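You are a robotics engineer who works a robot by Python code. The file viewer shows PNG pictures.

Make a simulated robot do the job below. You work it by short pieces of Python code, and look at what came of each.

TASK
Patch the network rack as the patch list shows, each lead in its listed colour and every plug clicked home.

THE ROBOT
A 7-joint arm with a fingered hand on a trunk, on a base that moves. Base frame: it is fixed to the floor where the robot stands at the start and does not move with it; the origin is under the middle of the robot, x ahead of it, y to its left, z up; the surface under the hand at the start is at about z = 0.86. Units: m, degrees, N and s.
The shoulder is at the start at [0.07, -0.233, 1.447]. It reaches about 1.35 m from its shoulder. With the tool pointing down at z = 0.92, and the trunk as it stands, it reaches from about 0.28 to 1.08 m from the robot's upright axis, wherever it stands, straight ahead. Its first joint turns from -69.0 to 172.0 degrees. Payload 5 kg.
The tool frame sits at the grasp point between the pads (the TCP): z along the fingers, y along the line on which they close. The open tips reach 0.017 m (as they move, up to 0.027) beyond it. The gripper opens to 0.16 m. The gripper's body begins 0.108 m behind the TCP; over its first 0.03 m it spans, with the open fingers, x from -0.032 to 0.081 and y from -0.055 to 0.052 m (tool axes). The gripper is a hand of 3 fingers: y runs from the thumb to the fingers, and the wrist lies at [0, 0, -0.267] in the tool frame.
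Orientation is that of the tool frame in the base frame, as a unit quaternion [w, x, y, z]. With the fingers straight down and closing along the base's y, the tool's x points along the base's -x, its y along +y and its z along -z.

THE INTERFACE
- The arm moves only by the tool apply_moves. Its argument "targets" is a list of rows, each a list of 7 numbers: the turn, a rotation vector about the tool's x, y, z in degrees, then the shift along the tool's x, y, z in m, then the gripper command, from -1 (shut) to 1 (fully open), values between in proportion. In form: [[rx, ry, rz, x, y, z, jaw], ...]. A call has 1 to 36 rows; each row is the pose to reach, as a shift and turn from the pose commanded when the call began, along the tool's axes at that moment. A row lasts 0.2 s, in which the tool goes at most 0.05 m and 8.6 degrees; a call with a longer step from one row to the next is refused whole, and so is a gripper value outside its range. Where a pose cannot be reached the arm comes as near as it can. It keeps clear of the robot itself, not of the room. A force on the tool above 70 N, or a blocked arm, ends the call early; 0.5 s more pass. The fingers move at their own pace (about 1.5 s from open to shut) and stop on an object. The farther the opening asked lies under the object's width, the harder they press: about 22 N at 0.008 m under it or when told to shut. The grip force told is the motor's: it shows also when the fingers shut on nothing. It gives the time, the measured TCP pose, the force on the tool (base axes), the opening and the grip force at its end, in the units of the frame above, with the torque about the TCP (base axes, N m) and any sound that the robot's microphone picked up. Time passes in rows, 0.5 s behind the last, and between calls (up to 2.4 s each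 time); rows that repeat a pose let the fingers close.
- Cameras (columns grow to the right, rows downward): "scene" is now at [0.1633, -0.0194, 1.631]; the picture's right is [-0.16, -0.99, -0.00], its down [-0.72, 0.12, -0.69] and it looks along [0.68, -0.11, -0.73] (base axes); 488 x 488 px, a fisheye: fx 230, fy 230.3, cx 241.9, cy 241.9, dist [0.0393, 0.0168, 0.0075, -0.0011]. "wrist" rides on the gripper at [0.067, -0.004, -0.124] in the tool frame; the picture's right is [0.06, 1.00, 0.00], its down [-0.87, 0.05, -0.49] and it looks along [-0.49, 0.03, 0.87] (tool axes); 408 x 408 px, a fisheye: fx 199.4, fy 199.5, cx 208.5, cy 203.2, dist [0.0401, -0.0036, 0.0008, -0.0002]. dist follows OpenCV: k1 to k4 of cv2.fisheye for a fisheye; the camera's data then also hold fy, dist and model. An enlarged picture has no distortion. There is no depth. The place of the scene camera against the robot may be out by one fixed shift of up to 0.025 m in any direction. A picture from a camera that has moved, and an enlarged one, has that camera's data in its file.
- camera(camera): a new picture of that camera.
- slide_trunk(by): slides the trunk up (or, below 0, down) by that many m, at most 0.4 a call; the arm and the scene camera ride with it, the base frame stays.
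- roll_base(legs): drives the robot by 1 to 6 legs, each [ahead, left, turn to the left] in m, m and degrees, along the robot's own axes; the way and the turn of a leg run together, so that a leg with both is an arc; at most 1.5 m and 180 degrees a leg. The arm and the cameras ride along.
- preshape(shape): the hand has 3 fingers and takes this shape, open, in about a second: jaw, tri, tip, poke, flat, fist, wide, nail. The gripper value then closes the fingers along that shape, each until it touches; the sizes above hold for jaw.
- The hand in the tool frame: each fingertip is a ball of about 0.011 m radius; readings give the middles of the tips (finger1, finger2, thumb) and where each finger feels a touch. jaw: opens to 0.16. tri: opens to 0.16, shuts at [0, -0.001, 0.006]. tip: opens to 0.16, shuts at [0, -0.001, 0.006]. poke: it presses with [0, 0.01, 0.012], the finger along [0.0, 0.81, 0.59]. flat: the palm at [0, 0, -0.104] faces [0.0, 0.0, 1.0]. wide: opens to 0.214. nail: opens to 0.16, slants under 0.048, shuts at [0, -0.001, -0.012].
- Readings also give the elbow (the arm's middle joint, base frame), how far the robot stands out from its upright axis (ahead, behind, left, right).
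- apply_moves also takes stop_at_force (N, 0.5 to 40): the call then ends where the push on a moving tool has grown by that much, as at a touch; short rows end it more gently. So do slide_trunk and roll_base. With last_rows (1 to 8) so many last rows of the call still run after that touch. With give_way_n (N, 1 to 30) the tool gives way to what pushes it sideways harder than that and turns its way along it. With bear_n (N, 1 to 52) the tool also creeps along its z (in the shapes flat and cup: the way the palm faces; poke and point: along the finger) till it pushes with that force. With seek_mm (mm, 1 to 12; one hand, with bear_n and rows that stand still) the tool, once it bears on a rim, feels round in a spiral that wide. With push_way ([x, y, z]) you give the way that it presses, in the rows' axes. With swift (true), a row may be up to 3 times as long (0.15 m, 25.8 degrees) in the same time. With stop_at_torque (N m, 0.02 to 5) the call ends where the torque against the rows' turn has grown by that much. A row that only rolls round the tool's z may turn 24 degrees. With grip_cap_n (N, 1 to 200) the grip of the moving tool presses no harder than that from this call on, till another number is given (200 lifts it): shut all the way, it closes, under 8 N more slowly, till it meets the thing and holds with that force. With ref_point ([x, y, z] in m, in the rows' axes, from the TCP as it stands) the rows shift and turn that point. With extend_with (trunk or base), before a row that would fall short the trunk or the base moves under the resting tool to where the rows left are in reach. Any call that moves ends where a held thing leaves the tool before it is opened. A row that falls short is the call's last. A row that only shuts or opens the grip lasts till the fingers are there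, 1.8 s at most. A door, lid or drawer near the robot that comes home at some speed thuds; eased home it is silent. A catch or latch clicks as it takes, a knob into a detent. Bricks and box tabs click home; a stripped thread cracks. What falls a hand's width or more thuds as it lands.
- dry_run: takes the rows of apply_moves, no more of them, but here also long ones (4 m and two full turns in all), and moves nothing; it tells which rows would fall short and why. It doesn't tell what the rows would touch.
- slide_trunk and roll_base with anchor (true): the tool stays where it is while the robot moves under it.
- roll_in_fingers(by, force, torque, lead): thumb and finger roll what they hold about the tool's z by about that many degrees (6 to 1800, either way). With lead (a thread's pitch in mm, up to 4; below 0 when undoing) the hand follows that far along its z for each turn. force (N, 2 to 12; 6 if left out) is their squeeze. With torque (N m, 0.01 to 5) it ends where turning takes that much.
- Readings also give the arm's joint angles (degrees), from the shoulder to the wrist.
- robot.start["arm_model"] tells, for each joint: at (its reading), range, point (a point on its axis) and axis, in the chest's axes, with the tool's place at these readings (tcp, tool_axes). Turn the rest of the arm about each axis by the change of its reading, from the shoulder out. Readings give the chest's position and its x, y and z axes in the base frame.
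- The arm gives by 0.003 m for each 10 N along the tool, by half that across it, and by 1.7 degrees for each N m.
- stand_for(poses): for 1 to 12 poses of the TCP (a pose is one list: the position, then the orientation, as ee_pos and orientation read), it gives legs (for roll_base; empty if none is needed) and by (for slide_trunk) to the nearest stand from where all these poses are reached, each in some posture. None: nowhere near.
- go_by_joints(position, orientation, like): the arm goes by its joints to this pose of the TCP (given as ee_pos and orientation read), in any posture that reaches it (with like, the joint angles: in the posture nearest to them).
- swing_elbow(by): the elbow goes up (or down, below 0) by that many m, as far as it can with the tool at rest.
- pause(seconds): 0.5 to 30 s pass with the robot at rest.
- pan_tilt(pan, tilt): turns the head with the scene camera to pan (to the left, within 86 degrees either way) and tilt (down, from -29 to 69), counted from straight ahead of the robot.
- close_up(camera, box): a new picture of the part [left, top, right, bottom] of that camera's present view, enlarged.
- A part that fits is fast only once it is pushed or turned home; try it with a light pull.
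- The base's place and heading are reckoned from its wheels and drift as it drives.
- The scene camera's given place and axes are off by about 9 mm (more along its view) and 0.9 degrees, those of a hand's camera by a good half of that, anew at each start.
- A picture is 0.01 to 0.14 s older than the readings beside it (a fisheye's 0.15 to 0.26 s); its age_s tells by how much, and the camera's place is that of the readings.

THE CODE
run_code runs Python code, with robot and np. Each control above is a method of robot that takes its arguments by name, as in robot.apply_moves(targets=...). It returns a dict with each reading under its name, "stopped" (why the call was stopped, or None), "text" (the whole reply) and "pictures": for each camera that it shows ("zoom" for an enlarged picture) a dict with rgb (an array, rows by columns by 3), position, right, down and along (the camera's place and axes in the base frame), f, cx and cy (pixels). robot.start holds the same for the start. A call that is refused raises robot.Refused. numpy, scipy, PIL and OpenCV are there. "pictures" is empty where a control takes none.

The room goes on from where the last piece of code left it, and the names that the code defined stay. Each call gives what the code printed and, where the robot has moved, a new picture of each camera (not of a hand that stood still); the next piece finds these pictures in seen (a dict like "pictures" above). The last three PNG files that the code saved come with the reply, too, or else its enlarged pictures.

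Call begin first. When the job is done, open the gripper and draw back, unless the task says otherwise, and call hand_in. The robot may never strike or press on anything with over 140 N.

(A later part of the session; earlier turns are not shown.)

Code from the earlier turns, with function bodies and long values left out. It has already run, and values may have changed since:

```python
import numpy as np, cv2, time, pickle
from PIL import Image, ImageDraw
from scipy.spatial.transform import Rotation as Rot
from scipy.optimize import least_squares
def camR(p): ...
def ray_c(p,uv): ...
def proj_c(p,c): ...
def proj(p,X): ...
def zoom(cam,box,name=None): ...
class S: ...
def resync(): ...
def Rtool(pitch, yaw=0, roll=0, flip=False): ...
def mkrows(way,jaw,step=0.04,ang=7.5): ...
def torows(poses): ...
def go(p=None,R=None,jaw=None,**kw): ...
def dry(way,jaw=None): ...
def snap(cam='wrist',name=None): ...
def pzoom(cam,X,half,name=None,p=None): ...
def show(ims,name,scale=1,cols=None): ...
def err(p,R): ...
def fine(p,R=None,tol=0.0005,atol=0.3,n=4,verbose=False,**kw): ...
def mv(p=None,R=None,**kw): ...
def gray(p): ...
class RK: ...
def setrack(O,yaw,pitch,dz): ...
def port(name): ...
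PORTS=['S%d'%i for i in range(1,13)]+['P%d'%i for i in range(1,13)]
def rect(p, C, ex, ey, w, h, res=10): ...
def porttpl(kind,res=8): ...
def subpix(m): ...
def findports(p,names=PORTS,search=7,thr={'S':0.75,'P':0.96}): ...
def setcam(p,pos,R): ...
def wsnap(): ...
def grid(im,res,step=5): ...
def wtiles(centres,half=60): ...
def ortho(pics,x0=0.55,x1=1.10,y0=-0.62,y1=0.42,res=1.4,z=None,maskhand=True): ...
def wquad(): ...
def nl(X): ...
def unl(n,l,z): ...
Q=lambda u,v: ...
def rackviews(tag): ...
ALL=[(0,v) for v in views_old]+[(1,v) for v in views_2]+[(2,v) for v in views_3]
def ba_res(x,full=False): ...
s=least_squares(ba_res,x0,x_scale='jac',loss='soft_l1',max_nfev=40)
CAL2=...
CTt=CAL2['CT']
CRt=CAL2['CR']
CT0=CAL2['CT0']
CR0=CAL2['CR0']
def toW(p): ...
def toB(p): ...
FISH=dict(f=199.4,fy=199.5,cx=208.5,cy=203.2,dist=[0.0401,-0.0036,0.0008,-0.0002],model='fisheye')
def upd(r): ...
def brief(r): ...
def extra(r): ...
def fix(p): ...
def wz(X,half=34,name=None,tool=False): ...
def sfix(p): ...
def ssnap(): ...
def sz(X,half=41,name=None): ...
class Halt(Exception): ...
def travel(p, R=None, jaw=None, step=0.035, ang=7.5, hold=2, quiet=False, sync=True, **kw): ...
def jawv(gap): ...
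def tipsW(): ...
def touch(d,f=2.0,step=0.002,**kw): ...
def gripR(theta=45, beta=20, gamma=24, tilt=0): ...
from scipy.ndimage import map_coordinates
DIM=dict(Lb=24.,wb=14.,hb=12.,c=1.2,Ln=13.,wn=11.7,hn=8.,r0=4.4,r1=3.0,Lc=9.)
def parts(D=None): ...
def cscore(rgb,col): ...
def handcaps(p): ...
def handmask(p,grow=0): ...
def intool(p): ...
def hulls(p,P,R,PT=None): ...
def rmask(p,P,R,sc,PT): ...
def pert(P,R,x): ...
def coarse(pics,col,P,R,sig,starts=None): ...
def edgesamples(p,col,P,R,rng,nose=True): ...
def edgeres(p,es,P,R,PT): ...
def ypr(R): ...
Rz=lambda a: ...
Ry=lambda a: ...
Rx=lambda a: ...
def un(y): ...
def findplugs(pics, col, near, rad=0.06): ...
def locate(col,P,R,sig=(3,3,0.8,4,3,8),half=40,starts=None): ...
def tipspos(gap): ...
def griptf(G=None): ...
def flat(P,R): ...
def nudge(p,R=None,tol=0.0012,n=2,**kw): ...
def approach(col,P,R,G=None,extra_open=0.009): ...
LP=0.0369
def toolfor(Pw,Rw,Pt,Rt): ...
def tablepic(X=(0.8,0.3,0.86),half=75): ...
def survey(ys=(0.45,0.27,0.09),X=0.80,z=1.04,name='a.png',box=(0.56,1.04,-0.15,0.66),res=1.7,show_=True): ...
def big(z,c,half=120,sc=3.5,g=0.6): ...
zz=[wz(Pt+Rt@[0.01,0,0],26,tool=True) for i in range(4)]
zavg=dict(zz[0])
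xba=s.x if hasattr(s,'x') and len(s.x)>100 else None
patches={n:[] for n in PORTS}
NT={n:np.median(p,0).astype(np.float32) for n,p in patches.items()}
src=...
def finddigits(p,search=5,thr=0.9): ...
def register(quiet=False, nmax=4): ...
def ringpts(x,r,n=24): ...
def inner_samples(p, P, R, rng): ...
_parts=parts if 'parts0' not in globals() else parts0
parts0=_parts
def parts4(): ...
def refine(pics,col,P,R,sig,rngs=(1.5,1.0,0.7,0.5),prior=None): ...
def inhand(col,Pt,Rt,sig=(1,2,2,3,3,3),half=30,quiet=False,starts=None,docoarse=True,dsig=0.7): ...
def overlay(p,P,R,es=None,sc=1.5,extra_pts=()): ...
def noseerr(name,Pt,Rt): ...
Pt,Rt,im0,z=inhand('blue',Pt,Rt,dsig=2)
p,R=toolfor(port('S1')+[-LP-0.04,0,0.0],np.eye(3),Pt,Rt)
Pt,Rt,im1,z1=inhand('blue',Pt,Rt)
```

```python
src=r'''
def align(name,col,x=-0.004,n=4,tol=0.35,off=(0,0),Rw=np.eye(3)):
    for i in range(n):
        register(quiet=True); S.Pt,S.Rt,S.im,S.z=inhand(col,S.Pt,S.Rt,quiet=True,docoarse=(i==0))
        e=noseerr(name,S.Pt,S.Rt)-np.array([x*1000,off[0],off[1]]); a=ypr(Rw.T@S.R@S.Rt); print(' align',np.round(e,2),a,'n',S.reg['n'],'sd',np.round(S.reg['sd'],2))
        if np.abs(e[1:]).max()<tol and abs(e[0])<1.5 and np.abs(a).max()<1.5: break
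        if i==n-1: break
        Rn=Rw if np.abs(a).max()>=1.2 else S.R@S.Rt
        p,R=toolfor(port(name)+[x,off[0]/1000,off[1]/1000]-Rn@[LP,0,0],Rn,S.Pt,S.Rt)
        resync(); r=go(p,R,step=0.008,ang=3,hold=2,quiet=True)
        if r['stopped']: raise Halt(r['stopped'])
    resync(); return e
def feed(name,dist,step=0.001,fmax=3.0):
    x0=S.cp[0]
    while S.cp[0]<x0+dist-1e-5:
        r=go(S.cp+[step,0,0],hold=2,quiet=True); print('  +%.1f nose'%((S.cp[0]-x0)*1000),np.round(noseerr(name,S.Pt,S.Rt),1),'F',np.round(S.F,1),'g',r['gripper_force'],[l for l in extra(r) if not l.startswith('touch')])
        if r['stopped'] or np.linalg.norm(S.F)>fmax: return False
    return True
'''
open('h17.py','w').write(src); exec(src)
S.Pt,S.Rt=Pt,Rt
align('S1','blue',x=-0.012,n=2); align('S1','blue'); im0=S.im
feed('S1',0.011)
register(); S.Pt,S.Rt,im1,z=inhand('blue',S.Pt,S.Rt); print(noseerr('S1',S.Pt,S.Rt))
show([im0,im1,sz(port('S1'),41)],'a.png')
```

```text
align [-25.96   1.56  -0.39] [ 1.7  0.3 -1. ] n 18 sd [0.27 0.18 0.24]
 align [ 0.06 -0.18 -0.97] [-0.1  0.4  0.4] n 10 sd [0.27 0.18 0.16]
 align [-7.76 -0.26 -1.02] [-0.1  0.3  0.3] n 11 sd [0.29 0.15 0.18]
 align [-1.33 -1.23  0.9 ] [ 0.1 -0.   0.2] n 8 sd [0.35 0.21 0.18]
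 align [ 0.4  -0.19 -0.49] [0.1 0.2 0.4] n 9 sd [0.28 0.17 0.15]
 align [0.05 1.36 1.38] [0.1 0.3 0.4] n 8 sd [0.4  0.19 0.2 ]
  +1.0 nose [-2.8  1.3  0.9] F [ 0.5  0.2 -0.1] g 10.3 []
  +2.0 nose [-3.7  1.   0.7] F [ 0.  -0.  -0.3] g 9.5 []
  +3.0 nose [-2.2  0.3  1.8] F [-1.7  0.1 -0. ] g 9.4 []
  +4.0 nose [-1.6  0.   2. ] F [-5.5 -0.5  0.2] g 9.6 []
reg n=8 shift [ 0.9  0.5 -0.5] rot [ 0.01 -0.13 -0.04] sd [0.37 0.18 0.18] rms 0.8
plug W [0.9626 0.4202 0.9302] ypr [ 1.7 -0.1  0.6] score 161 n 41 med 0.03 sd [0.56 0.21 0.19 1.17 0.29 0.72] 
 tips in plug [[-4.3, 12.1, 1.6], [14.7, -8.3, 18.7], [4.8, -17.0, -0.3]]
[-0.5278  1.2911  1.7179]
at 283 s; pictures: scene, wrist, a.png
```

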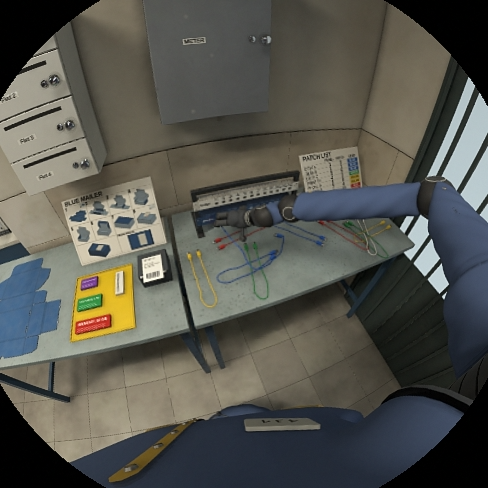

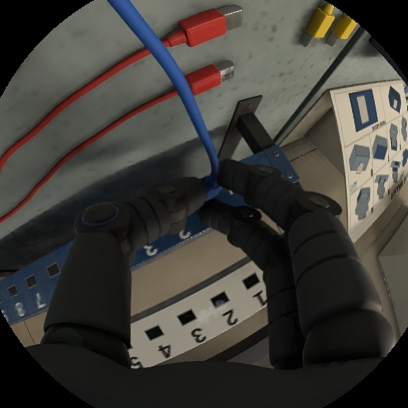

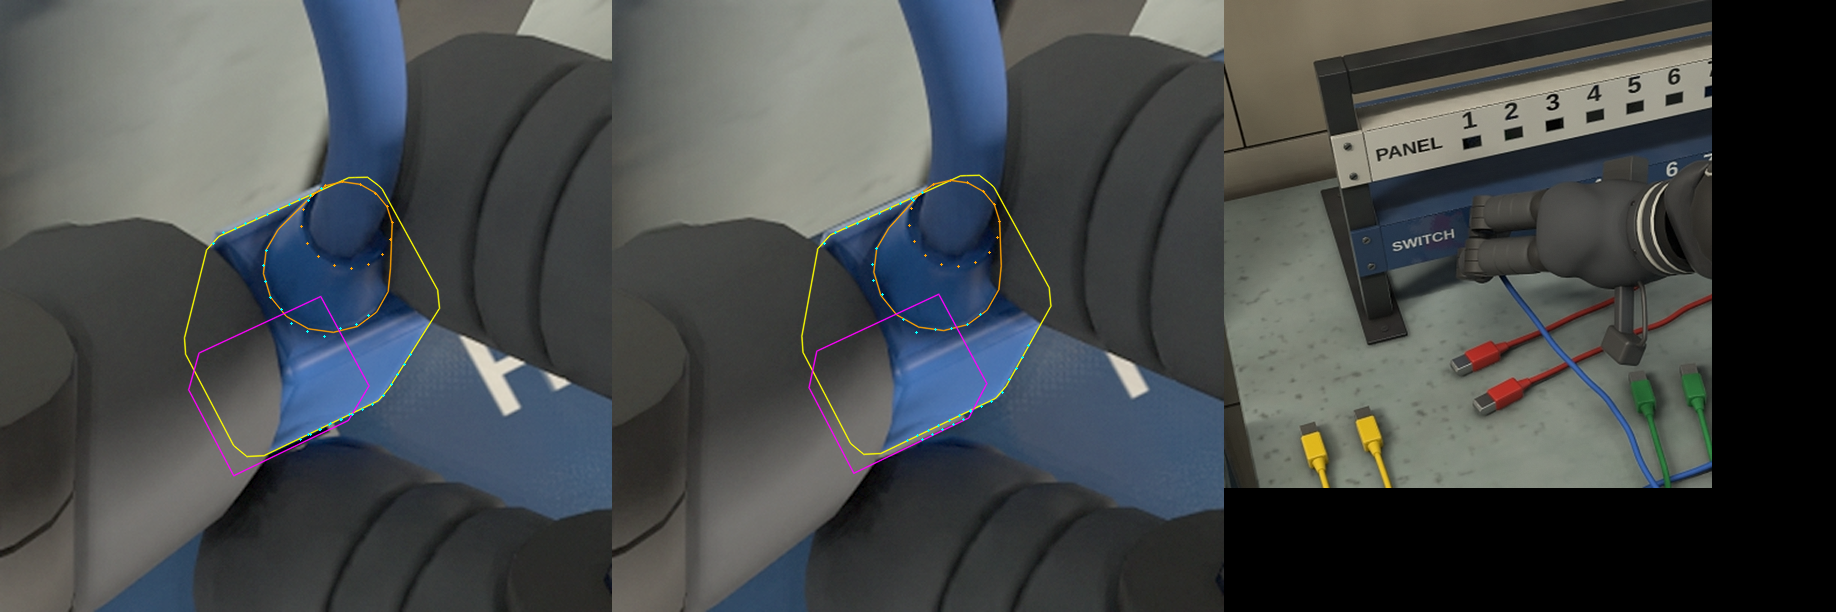

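```python
src=r'''
def look(name,col,docoarse=False,fit=True):
    register(quiet=True,nmax=3)
    if fit: S.Pt,S.Rt,S.im,S.z=inhand(col,S.Pt,S.Rt,quiet=True,docoarse=docoarse,dsig=0.3)
    return noseerr(name,S.Pt,S.Rt)
def others(r): return [l for l in extra(r) if not l.startswith('touch')]
def creep(name,col,upto=5.0,off=(0,0),nmax=20,fmax=3.0,gain=0.5):
    e=look(name,col)
    for i in range(nmax):
        d=e[1:]-np.array(off); good=np.abs(d).max()<0.6
        if e[0]>=upto: return True
        dx=1.0 if (e[0]<-2.5 or good or e[0]>1.5) else 0.0
        if e[0]<-6: dx=-e[0]-5
        if -S.F[0]>fmax: 
            if e[0]>1.5: return False
            dx=-1.5
        g=gain if e[0]<1.5 else 0.3
        r=go(S.cp+np.r_[dx,-g*d]/1000,hold=2,quiet=True,step=0.005); e=look(name,col)
        print('  nose',np.round(e,1),ypr(S.R@S.Rt),'F',np.round(S.F,1),'g',r['gripper_force'],others(r))
        if r['stopped']: return False
    return False
'''
open('h18.py','w').write(src); exec(src)
go(S.cp+[-0.003,0,0],hold=2,quiet=True)
print(creep('S1','blue',upto=5,nmax=16))
show([S.im,sz(port('S1'),41)],'a.png')
```

```text
nose [-2.   0.5  0. ] [0.5 0.2 0.3] F [ 0.3  0.1 -0.2] g 9.9 []
  nose [-0.7  0.6  0.6] [0.6 0.2 0.2] F [ 0.1 -0.4 -0.3] g 10.0 []
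  nose [0.4 0.4 0. ] [0.5 0.2 0.3] F [-0.2 -0.6 -0.3] g 10.2 []
  nose [1.1 0.1 1. ] [ 0.7 -0.1  0. ] F [-0.7  0.2 -0.2] g 10.1 []
  nose [ 1.2 -0.   1. ] [-0.9 -1.5  0.2] F [-1.3 -1.   0.3] g 6.4 []
  nose [ 1.1 -0.3  0.9] [-1.2 -2.1 -0.1] F [-1.3 -0.7  0.4] g 8.6 []
  nose [ 1.1 -0.3  1. ] [-1.3 -2.2  0.1] F [-1.  -0.7  0.5] g 7.0 []
  nose [ 1.2 -0.5  1. ] [-1.3 -2.6  0.2] F [-0.8 -0.9  0.9] g 7.0 []
  nose [ 1.  -0.5  0.9] [-1.3 -2.6  0.3] F [-0.7 -1.3  0.9] g 6.4 []
  nose [ 0.5 -0.9  0.8] [-1.3 -3.8  0.5] F [-1.1 -0.8  2.3] g 9.7 []
  nose [ 0.3 -0.9  0.7] [-1.8 -4.3  0.4] F [-1.8 -1.5  3.9] g 5.2 []
  nose [ 0.2 -1.2  0.8] [-2.4 -4.7  0.1] F [-1.5 -0.9  3.7] g 9.8 []
  nose [ 0.4 -1.   0.7] [-3.  -5.3  0.2] F [-2.  -2.2  3.5] g 4.7 []
  nose [ 0.1 -1.3  0.9] [-3.3 -5.9 -0.1] F [-2.5 -1.6  4.1] g 5.8 []
  nose [ 0.6 -0.4 -0.1] [-2.2 -5.2  0.9] F [-4.9 -2.7  5.3] g 10.1 []
  nose [ 0.3 -0.5  0.1] [-3.  -5.7  1.3] F [-0.9 -2.8  4.4] g 5.2 []
False
at 296 s; pictures: scene, wrist, a.png
```

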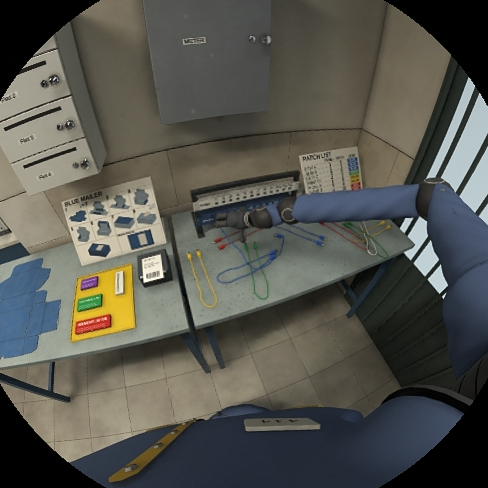

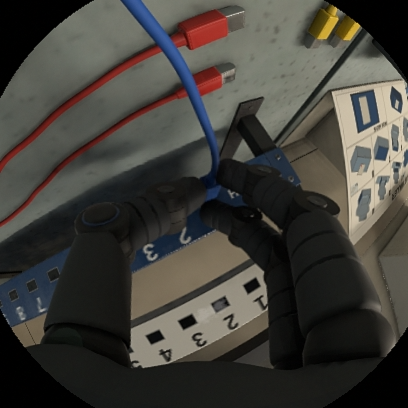

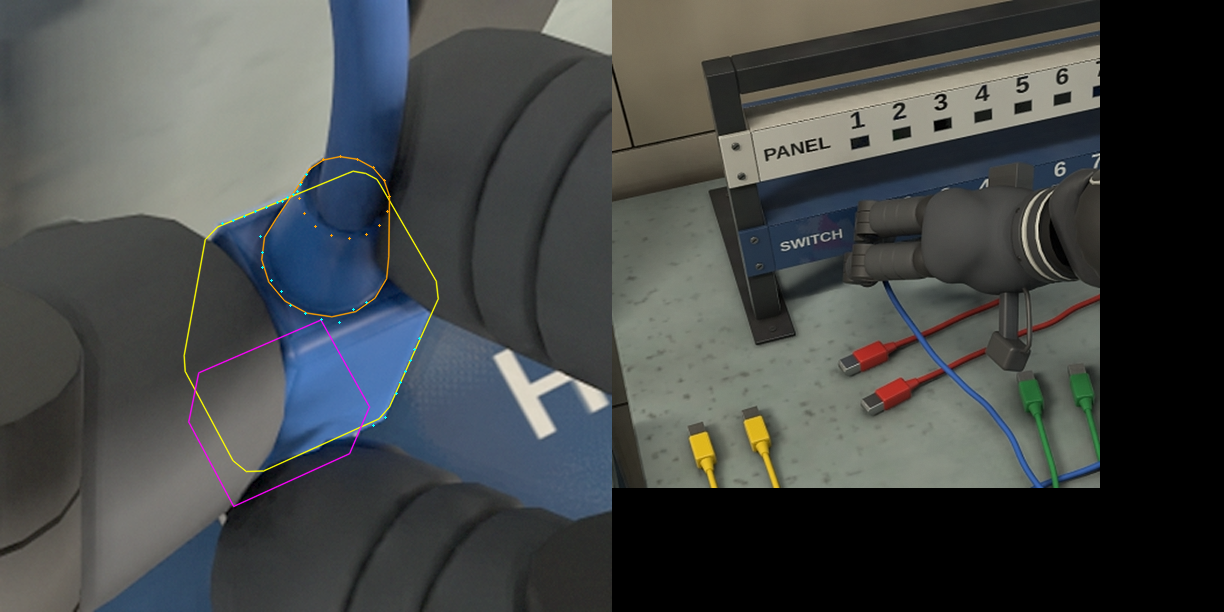

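```python
src=r'''
def push(name,col,upto=13.5,nmax=20,fmax=12,dx=1.0,fit=True):
    e=look(name,col); n_click=0
    for i in range(nmax):
        a=ypr(S.R@S.Rt)
        # translate the grip so that the plug comes square, and give way to side forces
        dy=np.clip(0.25*a[0]+0.15*S.F[1],-0.8,0.8); dz=np.clip(-0.25*a[1]+0.15*S.F[2],-0.8,0.8)
        sq=max(abs(a[0]),abs(a[1]))<2.5
        r=go(S.cp+np.array([dx if sq or e[0]>4 else 0,dy,dz])/1000,hold=2,quiet=True); e=look(name,col,fit=fit)
        print('  nose',np.round(e,1),ypr(S.R@S.Rt),'F',np.round(S.F,1),'g',r['gripper_force'],others(r))
        if r['stopped'] or e[0]>=upto or -S.F[0]>fmax or any('click' in l for l in others(r)): break
    return e
'''
open('h19.py','w').write(src); exec(src)
go(S.cp+[0,-0.001,0.002],hold=2)
push('S1','blue',upto=9,nmax=16,fmax=8)
show([S.im,sz(port('S1'),41)],'a.png')
```

```text
p=[0.9647 0.4125 0.9357] F=[-2.1 -1.3  1.4] M=[-0.03 -0.04  0.01] gap=0.0002 g=10.2 elbY=-0.05 stop=None ['touch: [[0.0112, 0.0065, 0.009], [-0.0083, 0.001, 0.0161], [0.0028, -0.0042, 0.0091]]']
  nose [ 0.5 -2.   1.4] [-4.6 -5.6 -0.2] F [-0.5 -1.   1.8] g 6.7 []
  nose [ 0.7 -1.8  1.8] [-4.1 -5.  -0.1] F [ 0.4 -0.6  0.2] g 7.0 []
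  nose [ 0.8 -1.9  1.9] [-3.8 -4.2  0.2] F [-0.5 -0.3 -0.1] g 7.1 []
  nose [ 0.4 -1.1  1.4] [-0.2 -0.7 -1.4] F [-0.1  0.2 -0.6] g 7.5 []
  nose [ 0.9 -0.7  1.6] [ 2.  -0.6 -1.4] F [-1.8  0.4 -1. ] g 10.0 []
  nose [2.1 0.6 1.1] [ 2.9  0.  -0.9] F [-3.  -0.6 -0.5] g 9.7 []
  nose [1.8 1.1 1. ] [ 3.3  0.4 -0.8] F [-2.2 -0.7 -0.8] g 10.1 []
  nose [1.8 1.3 1. ] [ 3.  -0.3 -0.4] F [-1.9 -1.2 -0. ] g 10.5 []
  nose [2.1 1.3 1. ] [ 2.3 -1.  -0.3] F [-2.2 -2.3  0.2] g 10.1 []
  nose [2.2 1.6 1. ] [ 2.6 -0.6 -0.3] F [-4.  -2.2 -0.9] g 9.9 []
  nose [2.5 1.4 1.2] [ 2.2 -0.6 -0.6] F [-3.9 -1.7 -0.7] g 9.8 []
  nose [3.  1.3 1. ] [ 0.9 -0.2 -0.8] F [-4.8 -3.  -0.5] g 10.1 []
  nose [4.3 1.2 0.9] [ 1.2 -0.2 -0.9] F [-4.1 -2.5 -0.8] g 10.1 []
  nose [4.6 1.3 0.9] [ 1.7 -0.6 -0.7] F [-4.7 -2.6 -0.4] g 9.8 []
  nose [5.4 1.2 0.9] [ 1.9 -0.3 -0.8] F [-6.1 -1.8 -0.2] g 9.8 []
  nose [5.9 1.7 1. ] [ 2.9 -0.9 -0.7] F [-7.2 -1.6 -0.1] g 10.9 []
at 318 s; pictures: scene, wrist, a.png
```

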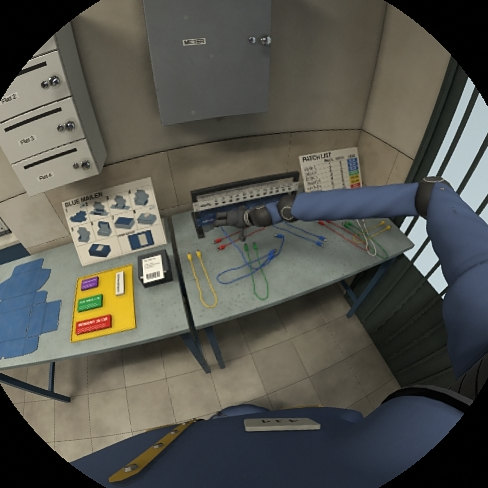

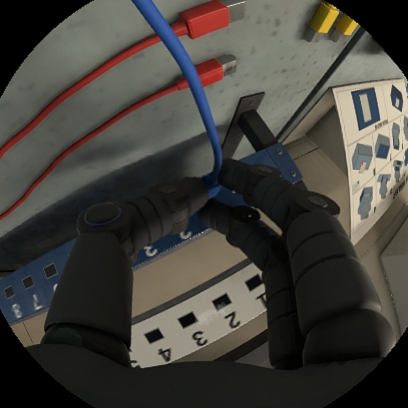

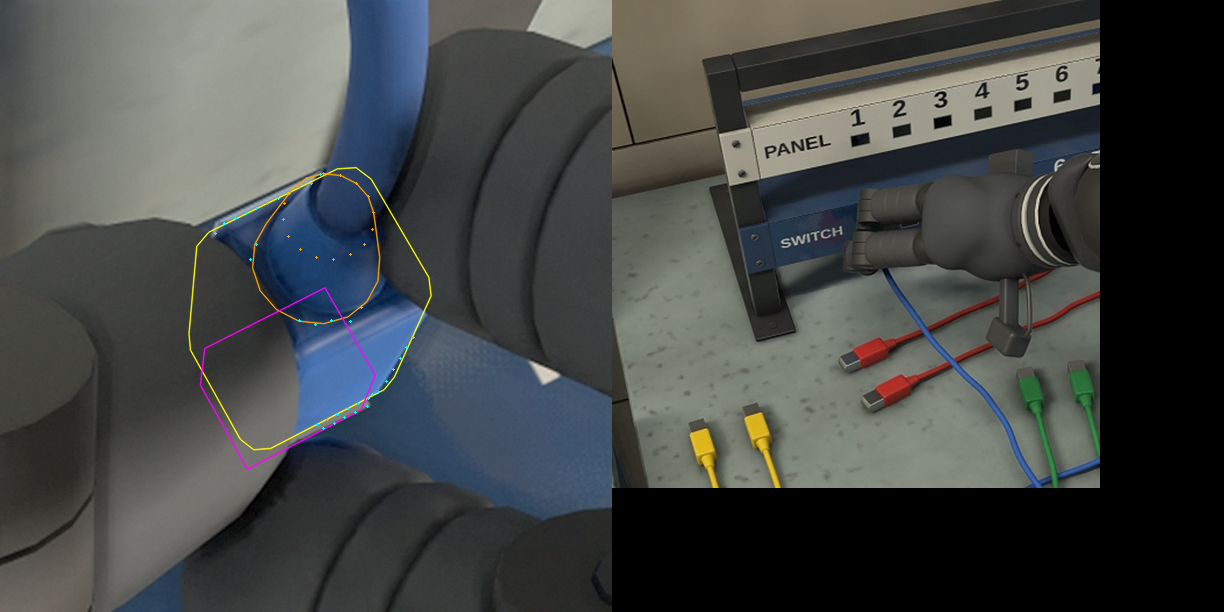

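```python
src=r'''
def model_edges(P,R,p):
    # sample points (plug frame), tangents, weights and signs of the edges visible from p
    D={k:v/1000 for k,v in DIM.items()}; c=R.T@(p['position']-P); PT=parts0(); H=hulls(p,P,R,PT); pts=[]; tg=[]; w=[]; kind=[]
    polys=[uv[idx].astype(np.float32) for uv,idx in H]; ppm=p['f']/np.linalg.norm(c)/1000; front=c[0]>0.024
    def add(a,b,wt,k,sp=0.0007):
        ln=np.linalg.norm(proj(p,P+R@a)-proj(p,P+R@b))/ppm/1000; m=int(round(ln/sp))
        for t in (np.arange(m)+.5)/max(m,1): pts.append(a+(b-a)*t); tg.append((b-a)/np.linalg.norm(b-a)); w.append(wt); kind.append(k)
    for k,(uv,idx) in enumerate(H):
        for i,j in zip(idx,np.roll(idx,-1)):
            if k==1 and (i<16)==(j<16): continue
            if k==2 and i%3==0 and j%3==0: continue
            add(PT[k][i],PT[k][j],[1.0,0.7,0.6][k],k)
    if c[0]<-0.02:
        for x,r,wt,k in((0,D['r0']*1.03,0.9,3),(-D['Lc'],D['r1'],0.9,4)):
            n=int(2*np.pi*r/0.0007)
            for t in np.arange(n)*2*np.pi/n:
                rad=np.array([0,np.cos(t),np.sin(t)]); q=np.array([x,0,0])+r*rad; nn=rad+[-(D['r0']-D['r1'])/D['Lc'],0,0]
                if k==3 and nn@(c-q)<0: continue
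                if k==4 and rad[2]<-0.35: continue
                pts.append(q); tg.append(np.array([0,-np.sin(t),np.cos(t)])); w.append(wt); kind.append(k)
        y=D['wb']/2-D['c']; add(np.array([0.0002,-y,D['hb']/2-0.0011]),np.array([0.0002,y,D['hb']/2-0.0011]),0.4,5)
    pts=np.array(pts); uv=proj(p,P+pts@R.T); hm=handmask(p); n=p['rgb'].shape[0]; keep=[]
    for q,k in zip(uv,kind):
        ok=4<q.min() and q.max()<n-5 and not hm[int(q[1]),int(q[0])]
        ins=lambda o,m=0: cv2.pointPolygonTest(polys[o],(float(q[0]),float(q[1])),True)>m
        if ok and k==0: ok=not ins(1,-0.3*ppm) and not(front and ins(2))
        if ok and k==2 and not front: ok=not ins(0,-0.2*ppm)
        if ok and k==1 and c[0]>0: ok=not ins(0)
        if ok and k==5: ok=not ins(1,-0.5*ppm)
        keep.append(ok)
    keep=np.array(keep); return pts[keep],np.array(tg)[keep],np.array(w)[keep],np.array(kind)[keep]
def gradmaps(p,sg):
    L=np.log(p['rgb'].astype(np.float32)+14); L=cv2.GaussianBlur(L,(0,0),sg)
    gx=cv2.Sobel(L,-1,1,0,scale=1/8)*sg; gy=cv2.Sobel(L,-1,0,1,scale=1/8)*sg
    return (gx*gx).sum(2),(gx*gy).sum(2),(gy*gy).sum(2)
def gfit(p,col,P,R,sig=(1.5,1.5,1.5,4,4,4),seed=0,N=500):
    # global fit of the edges by a cross-entropy search; x of sig is the depth along the view
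    rng=np.random.default_rng(seed); sig=np.array(sig,float); ppm=p['f']/np.linalg.norm(P-p['position'])/1000
    v=(P-p['position']); v/=np.linalg.norm(v); a=np.cross(R[:,2],v); a/=np.linalg.norm(a); B=np.array([v,a,np.cross(v,a)]).T; cc=np.array([0.005,0,0]); C0=P+R@cc; Rc=camR(p)
    cs=cscore(p['rgb'],col); csb=cv2.GaussianBlur(cs,(0,0),1.5)
    def poses(Y):
        X=Y*sig; Rs=R@Rot.from_rotvec(np.radians(X[:,3:])).as_matrix(); return C0+X[:,:3]@B.T/1000-Rs@cc,Rs
    def score(Y,E,G):
        pts,tg,w,kind=E; Ps,Rs=poses(Y); X=np.einsum('nij,kj->nki',Rs,pts)+Ps[:,None]; X2=X+np.einsum('nij,kj->nki',Rs,tg)*1e-4
        uv=proj_c(p,(X.reshape(-1,3)-p['position'])@Rc); d=proj_c(p,(X2.reshape(-1,3)-p['position'])@Rc)-uv; d/=np.linalg.norm(d,axis=1)[:,None]+1e-12
        co=[uv[:,1],uv[:,0]]; A,Bm,Cm=[map_coordinates(g,co,order=1) for g in G]
        gn=np.sqrt(np.maximum(A*d[:,1]**2-2*Bm*d[:,0]*d[:,1]+Cm*d[:,0]**2,0)); gt=np.sqrt(np.maximum(A+Cm-gn**2,0))
        s=np.maximum(gn-gt,0); s=s/(s+0.07); s=s.reshape(len(Y),-1)
        if col!='white':
            cen=proj_c(p,(Ps+Rs@np.array([0.008,0,0])-p['position'])@Rc); u=uv.reshape(len(Y),-1,2); nr=np.stack([d[:,1],-d[:,0]],1).reshape(len(Y),-1,2)
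            nr=nr*np.sign(np.sum(nr*(u-cen[:,None]),2))[...,None]; ui=(u-nr*0.8*ppm).reshape(-1,2); uo=(u+nr*0.5*ppm).reshape(-1,2)
            ci=map_coordinates(csb,[ui[:,1],ui[:,0]],order=1).reshape(len(Y),-1)
            s=s*np.where(kind==2,1,0.35+0.65*np.clip(ci*2.2,0,1))
        return (s*w).sum(1)-0.35*np.sum(Y**2,1)
    best=None
    for rep in range(3):
        mu=np.zeros(6); cov=np.eye(6)
        for it,sg in enumerate([0.35,0.3,0.25,0.2,0.16,0.13,0.11,0.11,0.11,0.11]):
            if it in(0,3,6): Pm,Rm=poses(mu[None]); E=model_edges(Pm[0],Rm[0],p)
            G=gradmaps(p,max(0.9,sg*ppm)); Y=rng.multivariate_normal(mu,cov,N*(3 if it==0 else 1)); Y[0]=mu; sc=score(Y,E,G); o=np.argsort(-sc)[:N//12]
            mu=Y[o].mean(0); cov=np.cov(Y[o].T)*1.3+np.eye(6)*1e-5
        s_=score(mu[None],E,G)[0]
        if best is None or s_>best[0]: best=(s_,mu,E)
    Pm,Rm=poses(best[1][None]); return Pm[0],Rm[0],dict(score=best[0],n=len(best[2][0]),q=best[0]/best[2][2].sum(),y=best[1]*sig)
def overlay(p,P,R,es=None,sc=1.5,extra_pts=()):
    im=cv2.resize(p['rgb'],None,fx=sc,fy=sc,interpolation=cv2.INTER_CUBIC); im=(np.clip(im/255.*1.25,0,1)**0.7*255).astype(np.uint8)
    uv,idx=hulls(p,P,R)[2]; 
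    for u in uv[2::3]: cv2.drawMarker(im,tuple(np.round((u+.5)*sc-.5).astype(int)),(255,0,255),cv2.MARKER_CROSS,7,1)
    pts,_,_,kind=model_edges(P,R,p)
    for u,k in zip(proj(p,P+pts@R.T),kind): cv2.circle(im,tuple(np.round(((u+.5)*sc-.5)*16).astype(int)),20,(255,0,255) if k==2 else (255,255,0),-1,cv2.LINE_AA,4)
    for X in extra_pts: cv2.drawMarker(im,tuple(np.round((proj(p,X)+.5)*sc-.5).astype(int)),(255,0,0),cv2.MARKER_CROSS,12,1)
    return im
'''
open('h20.py','w').write(src); exec(src)
ims=[]
for z,(P_,R_) in [(S.z,(S.Pt,S.Rt)),(z1,(Pt,Rt))]:
    q=intool(z)
    for seed in (0,1):
        t0=time.time(); P3,R3,inf=gfit(q,'blue',P_,R_,sig=(3,1.5,1.5,4,4,5),seed=seed); print(inf,time.time()-t0)
        print('  tips',np.round((z['tips']-P3)@R3*1000,1).tolist(),'ypr',ypr(z['tR']@R3),'nose',(z['tp']+z['tR']@(P3+R3@[LP,0,0])-port('S1'))*1000)
    ims.append(overlay(q,P3,R3,sc=2))
show(ims,'a.png')
```

```text
{'score': np.float64(39.87917403473413), 'n': 68, 'q': np.float64(0.6899511078673723), 'y': array([ 2.3347,  0.8483, -0.0123, -1.5123, -0.5742, -4.3987])} 1.3021860122680664
  tips [[-7.1, 10.4, 3.0], [12.8, -9.4, 18.8], [3.8, -17.2, 1.2]] ypr [-1.5 -1.6 -2.1] nose [7.8767 0.7719 0.7791]
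{'score': np.float64(39.793827349560644), 'n': 68, 'q': np.float64(0.6884745216186962), 'y': array([ 2.5033,  0.8188, -0.0087, -1.3443, -0.5934, -4.6201])} 1.227879524230957
  tips [[-7.3, 10.3, 3.0], [12.7, -9.3, 18.9], [3.7, -17.2, 1.3]] ypr [-1.7 -1.6 -2. ] nose [8.0391 0.6679 0.7523]
{'score': np.float64(38.33838073390159), 'n': 74, 'q': np.float64(0.6134140917424254), 'y': array([-2.1315,  0.1192,  0.0594,  0.0048,  0.996 ,  0.1084])} 1.2911369800567627
  tips [[-2.6, 12.4, 0.8], [16.6, -7.4, 18.2], [7.4, -16.4, -1.0]] ypr [ 1.6  1.3 -0.8] nose [-40.404    0.7539  -0.1649]
{'score': np.float64(38.75995851590271), 'n': 75, 'q': np.float64(0.6113558125536706), 'y': array([-2.128 ,  0.1183,  0.0578,  0.0114,  0.9913,  0.1141])} 1.2633593082427979
  tips [[-2.6, 12.4, 0.8], [16.6, -7.4, 18.2], [7.4, -16.4, -1.0]] ypr [ 1.6  1.3 -0.8] nose [-40.4009   0.7572  -0.1648]
at 318 s; pictures: a.png
```

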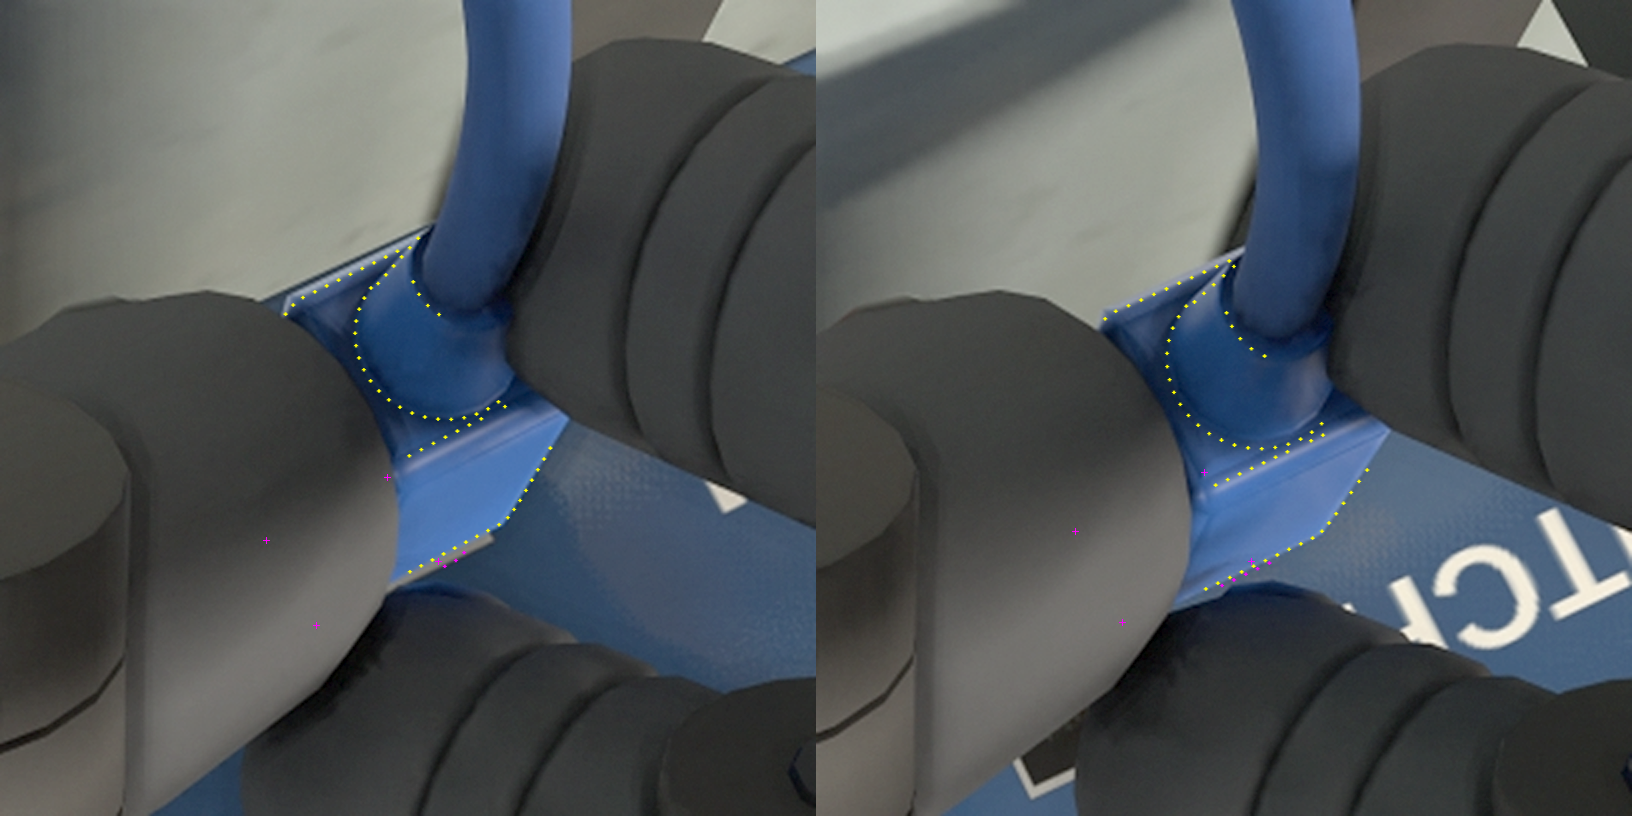

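```python
src=r'''
def inhand(col,Pt,Rt,sig=(0.8,1.5,1.5,4,4,4),half=30,quiet=False,**kw):
    z=wz(Pt+Rt@[0.010,0,0],half,tool=True); q=intool(z)
    P2,R2,info=gfit(q,col,Pt,Rt,sig); S.fit=info
    if not quiet: print('plug W',S.p+S.R@P2,'ypr',ypr(S.R@R2),'q %.2f n %d'%(info['q'],info['n']),'\n tips in plug',np.round((S.tips-P2)@R2*1000,1).tolist())
    return P2,R2,overlay(q,P2,R2),z
def look(name,col,fit=True,sig=(0.3,1,1,3,3,3)):
    register(quiet=True,nmax=3)
    if fit: S.Pt,S.Rt,S.im,S.z=inhand(col,S.Pt,S.Rt,quiet=True,sig=sig)
    return noseerr(name,S.Pt,S.Rt)
'''
open('h21.py','w').write(src); exec(src)
r=go(jaw=-1,hold=2,grip_cap_n=15)
print(look('S1','blue',sig=(0.5,1.5,1.5,4,4,4)))
push('S1','blue',upto=15,nmax=12,fmax=18); print(S.r['text'])
show([S.im,sz(port('S1'),41)],'a.png')
```

```text
p=[0.9695 0.4117 0.9395] F=[-7.1 -1.7  0.4] M=[0.   0.06 0.04] gap=0.0002 g=14.7 elbY=-0.04 stop=None ['touch: [[0.012, 0.0078, 0.0094], [-0.0089, -0.001, 0.0126], [0.0024, -0.0026, 0.0081]]']
[ 5.6706 -0.0198  0.9653]
  nose [ 5.9 -0.   0.9] [-1.3  0.3 -2. ] F [-8.3 -1.2  0.1] g 14.8 []
  nose [ 6. -0.  1.] [-1.3  0.3 -2.2] F [-9.  -1.7  0.2] g 14.9 []
  nose [ 6.6 -0.1  1. ] [-1.2 -0.1 -2.3] F [-9.7 -1.5  1.7] g 15.0 []
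  nose [7.3 0.2 1. ] [-0.9 -0.4 -3.1] F [-11.1  -0.8   1.3] g 15.4 []
  nose [7.5 0.9 1. ] [ 0.1  0.2 -4.3] F [-12.7  -0.8  -0.2] g 15.0 []
  nose [9.6 0.7 1.1] [-0.8  0.1 -3.9] F [-11.7  -1.9   0.1] g 14.8 []
  nose [10.5  0.5  0.9] [-0.8 -0.2 -3.9] F [-12.2  -1.7   0.9] g 15.4 ['heard: snap']
  nose [10.6  0.5  1. ] [-0.7 -0.1 -3.4] F [-13.3   0.2   0.1] g 15.2 []
  nose [10.6  0.9  0.9] [ 0.1 -0.3 -3.9] F [-16.    0.    1.6] g 14.4 []
  nose [10.7  0.6  1. ] [-0.7 -0.3 -3.9] F [-18.9   0.2   0.7] g 15.0 []
clock: 325.8
ee_pos: [1.024, 0.1459, 0.9384]
orientation: [0.416, 0.181, 0.867, 0.209]
force: [-18.5, 5.2, 0.3]
mean force: [-18.17, 5.24, 0.69]
moment: [0.03, 0.02, 0.04]
finger_gap: 0.0002
gripper_force: 15.0
shape: tip
fingertips: [[0.0152, 0.0136, 0.0081], [-0.0144, 0.0017, 0.0042], [-0.0004, -0.0113, 0.0041]]
touch: [[0.0108, 0.0081, 0.009], [-0.0184, -0.0013, 0.0142], [0.0018, -0.0036, 0.0081]]
joint angles: [76.7, 42.5, -105.8, 100.2, -9.2, -20.9, 35.2]
elbow: [0.4123, -0.1573, 1.312]
joints allow a turn about the tool's z of: [200.0, -220.0]
trunk travel left (down, up): [-0.811, 0.129]
robot x, y, heading: [0.2209, 0.584, -25.7]
stands out: [0.944, 0.28, 0.28, 0.684]
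chest position: [0.2197, 0.5789, 1.4229]
chest axes: [[0.901, -0.4338, -0.0029], [0.4338, 0.901, 0.0043], [0.0007, -0.0051, 1.0]]
head pan, tilt: [-9.3, 46.0]
stops so far: 1
at 326 s; pictures: scene, wrist, a.png
```

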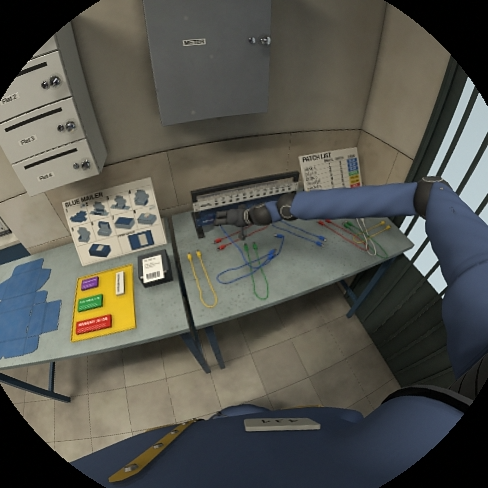

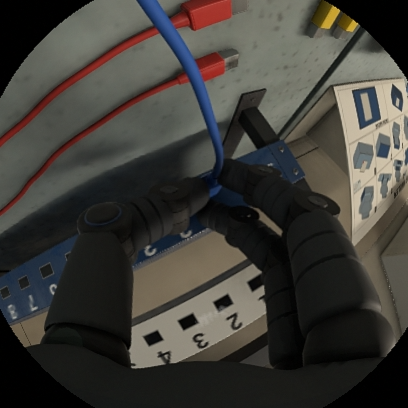

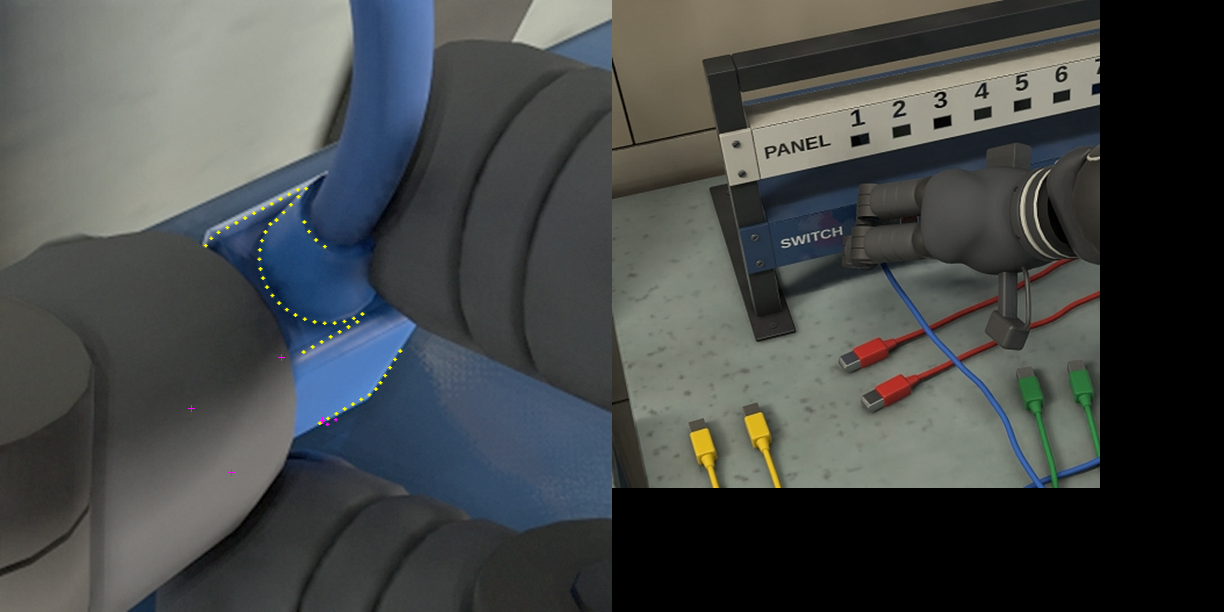

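```python
for i in range(10):
    r=go(S.cp+[-0.001,0,0],hold=2,quiet=True); e=look('S1','blue',fit=False); print(np.round(e,1),np.round(S.F,1),others(r))
    if S.F[0]>2.5: break
r=go(S.cp+[0.001,0,0],jaw=jawv(0.022),hold=2)
r=go(S.cp+[-0.02,0,0.025],step=0.008,hold=1)
travel([0.93,0.42,0.99],Rtool(15),jaw=0.3)
register(); z=wz(port('S1')+[-0.02,0,0],34)
P,R,inf=gfit(z,'blue',port('S1')+[-0.025,0,0],np.eye(3),(1,1.5,1.5,2,2,2)); print(P-port('S1'),ypr(R),inf)
show([overlay(z,P,R),sz(port('S1')+[-0.05,-0.05,0],60)],'a.png')
```

```text
[10.7  0.5  1. ] [-16.6   0.8   0.4] []
[10.7  0.5  1. ] [-14.3  -0.2   0.4] []
[10.6  0.4  1. ] [-11.5  -0.2  -0.1] []
[10.8  0.2  1.1] [-8.9 -0.  -0.1] []
[10.4  0.   1. ] [-6.8 -0.3  0.8] []
[10.6 -0.5  1. ] [-4.2 -0.1  1. ] []
[10.4 -0.6  1.1] [-1.3 -0.1  1.1] []
[10.  -1.4  1. ] [-0.7  0.4 -0.6] []
[10.2 -1.2  1.1] [ 0.9 -0.4  1. ] []
[ 9.6 -1.   1.3] [ 2.2 -0.6 -0.1] []
p=[0.9726 0.4096 0.9397] F=[ 0.2 -0.3  0.3] M=[ 0.02  0.01 -0.01] gap=0.0222 g=0.1 elbY=-0.05 stop=None []
p=[0.9523 0.4126 0.9659] F=[ 0.4  0.  -0.1] M=[-0.   -0.02  0.02] gap=0.0222 g=0.1 elbY=-0.06 stop=None []
p=[0.93   0.4161 0.9905] F=[-0.5 -0.3 -0. ] M=[ 0.01 -0.01  0.03] gap=0.1032 g=0.0 elbY=0.09 stop=None []
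reg n=29 shift [-0.   1.4 -1.6] rot [ 0.07  0.   -0.03] sd [0.12 0.04 0.07] rms 0.8
[-0.0255 -0.0013  0.0007] [ 2.1  1.7 -1.1] {'score': np.float64(93.16029799049906), 'n': 188, 'q': np.float64(0.5903694422718571), 'y': array([-0.8145, -1.0999, -0.0648, -1.1187,  1.6935,  2.1324])}
at 338 s; pictures: scene, wrist, a.png
```

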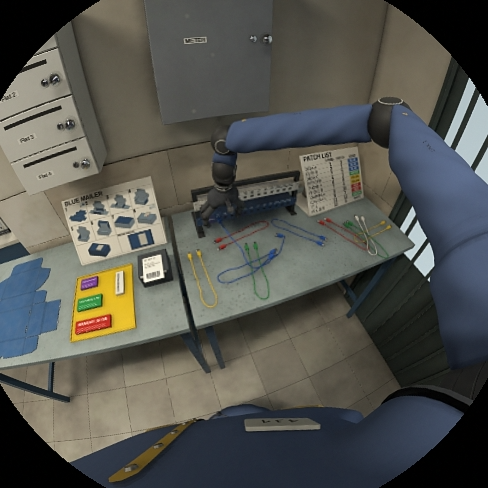

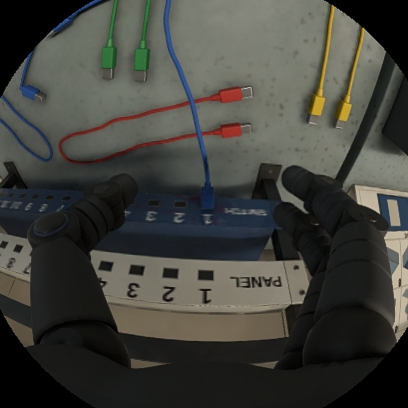

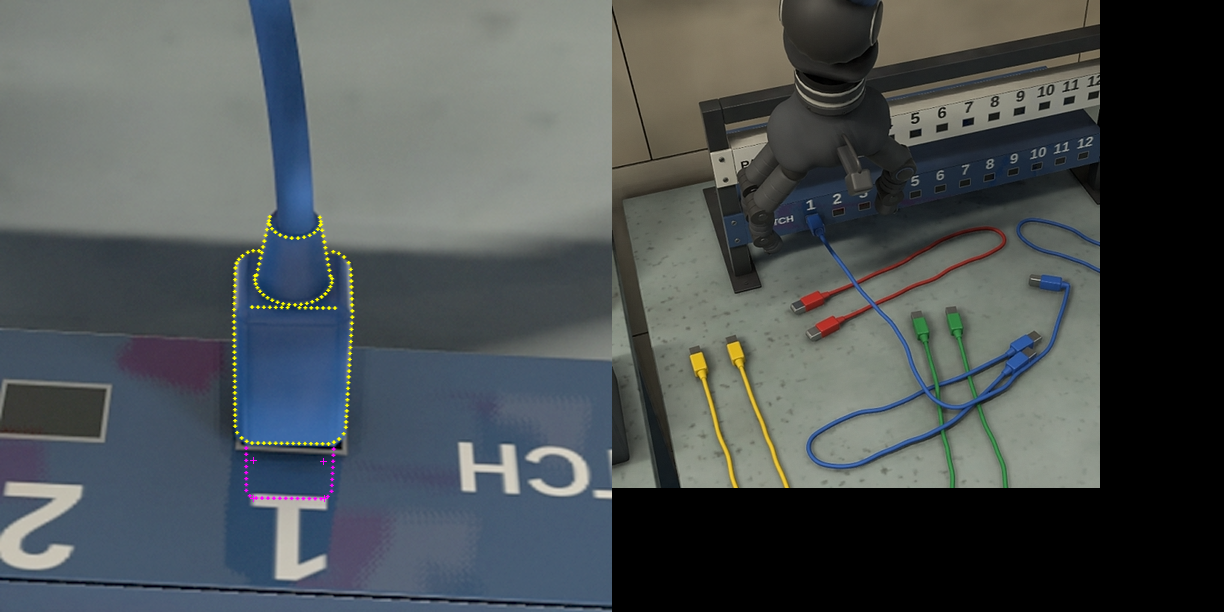

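```python
travel([0.84,0.42,1.04],Rtool(0),jaw=1,quiet=True)
src=r'''
def survey(ys=(0.45,0.27,0.09),X=0.83,z=1.05,name='a.png',box=(0.56,1.04,-0.15,0.66),res=1.7,show_=True,pitch=-5):
    pics=[]
    for y in ys:
        travel([X,y,z],Rtool(pitch),jaw=1,quiet=True); pics+=[fix(zoom('wrist',b)) for b in ([50,30,210,190],[200,30,360,190],[128,0,288,160],[128,130,288,290])]
    S.pics=pics; im=ortho(pics,*box,res)
    if show_: Image.fromarray(im).save(name)
    return im
'''
open('h22.py','w').write(src); exec(src)
_=survey()
```

```text
at 344 s; pictures: scene, wrist, a.png
```

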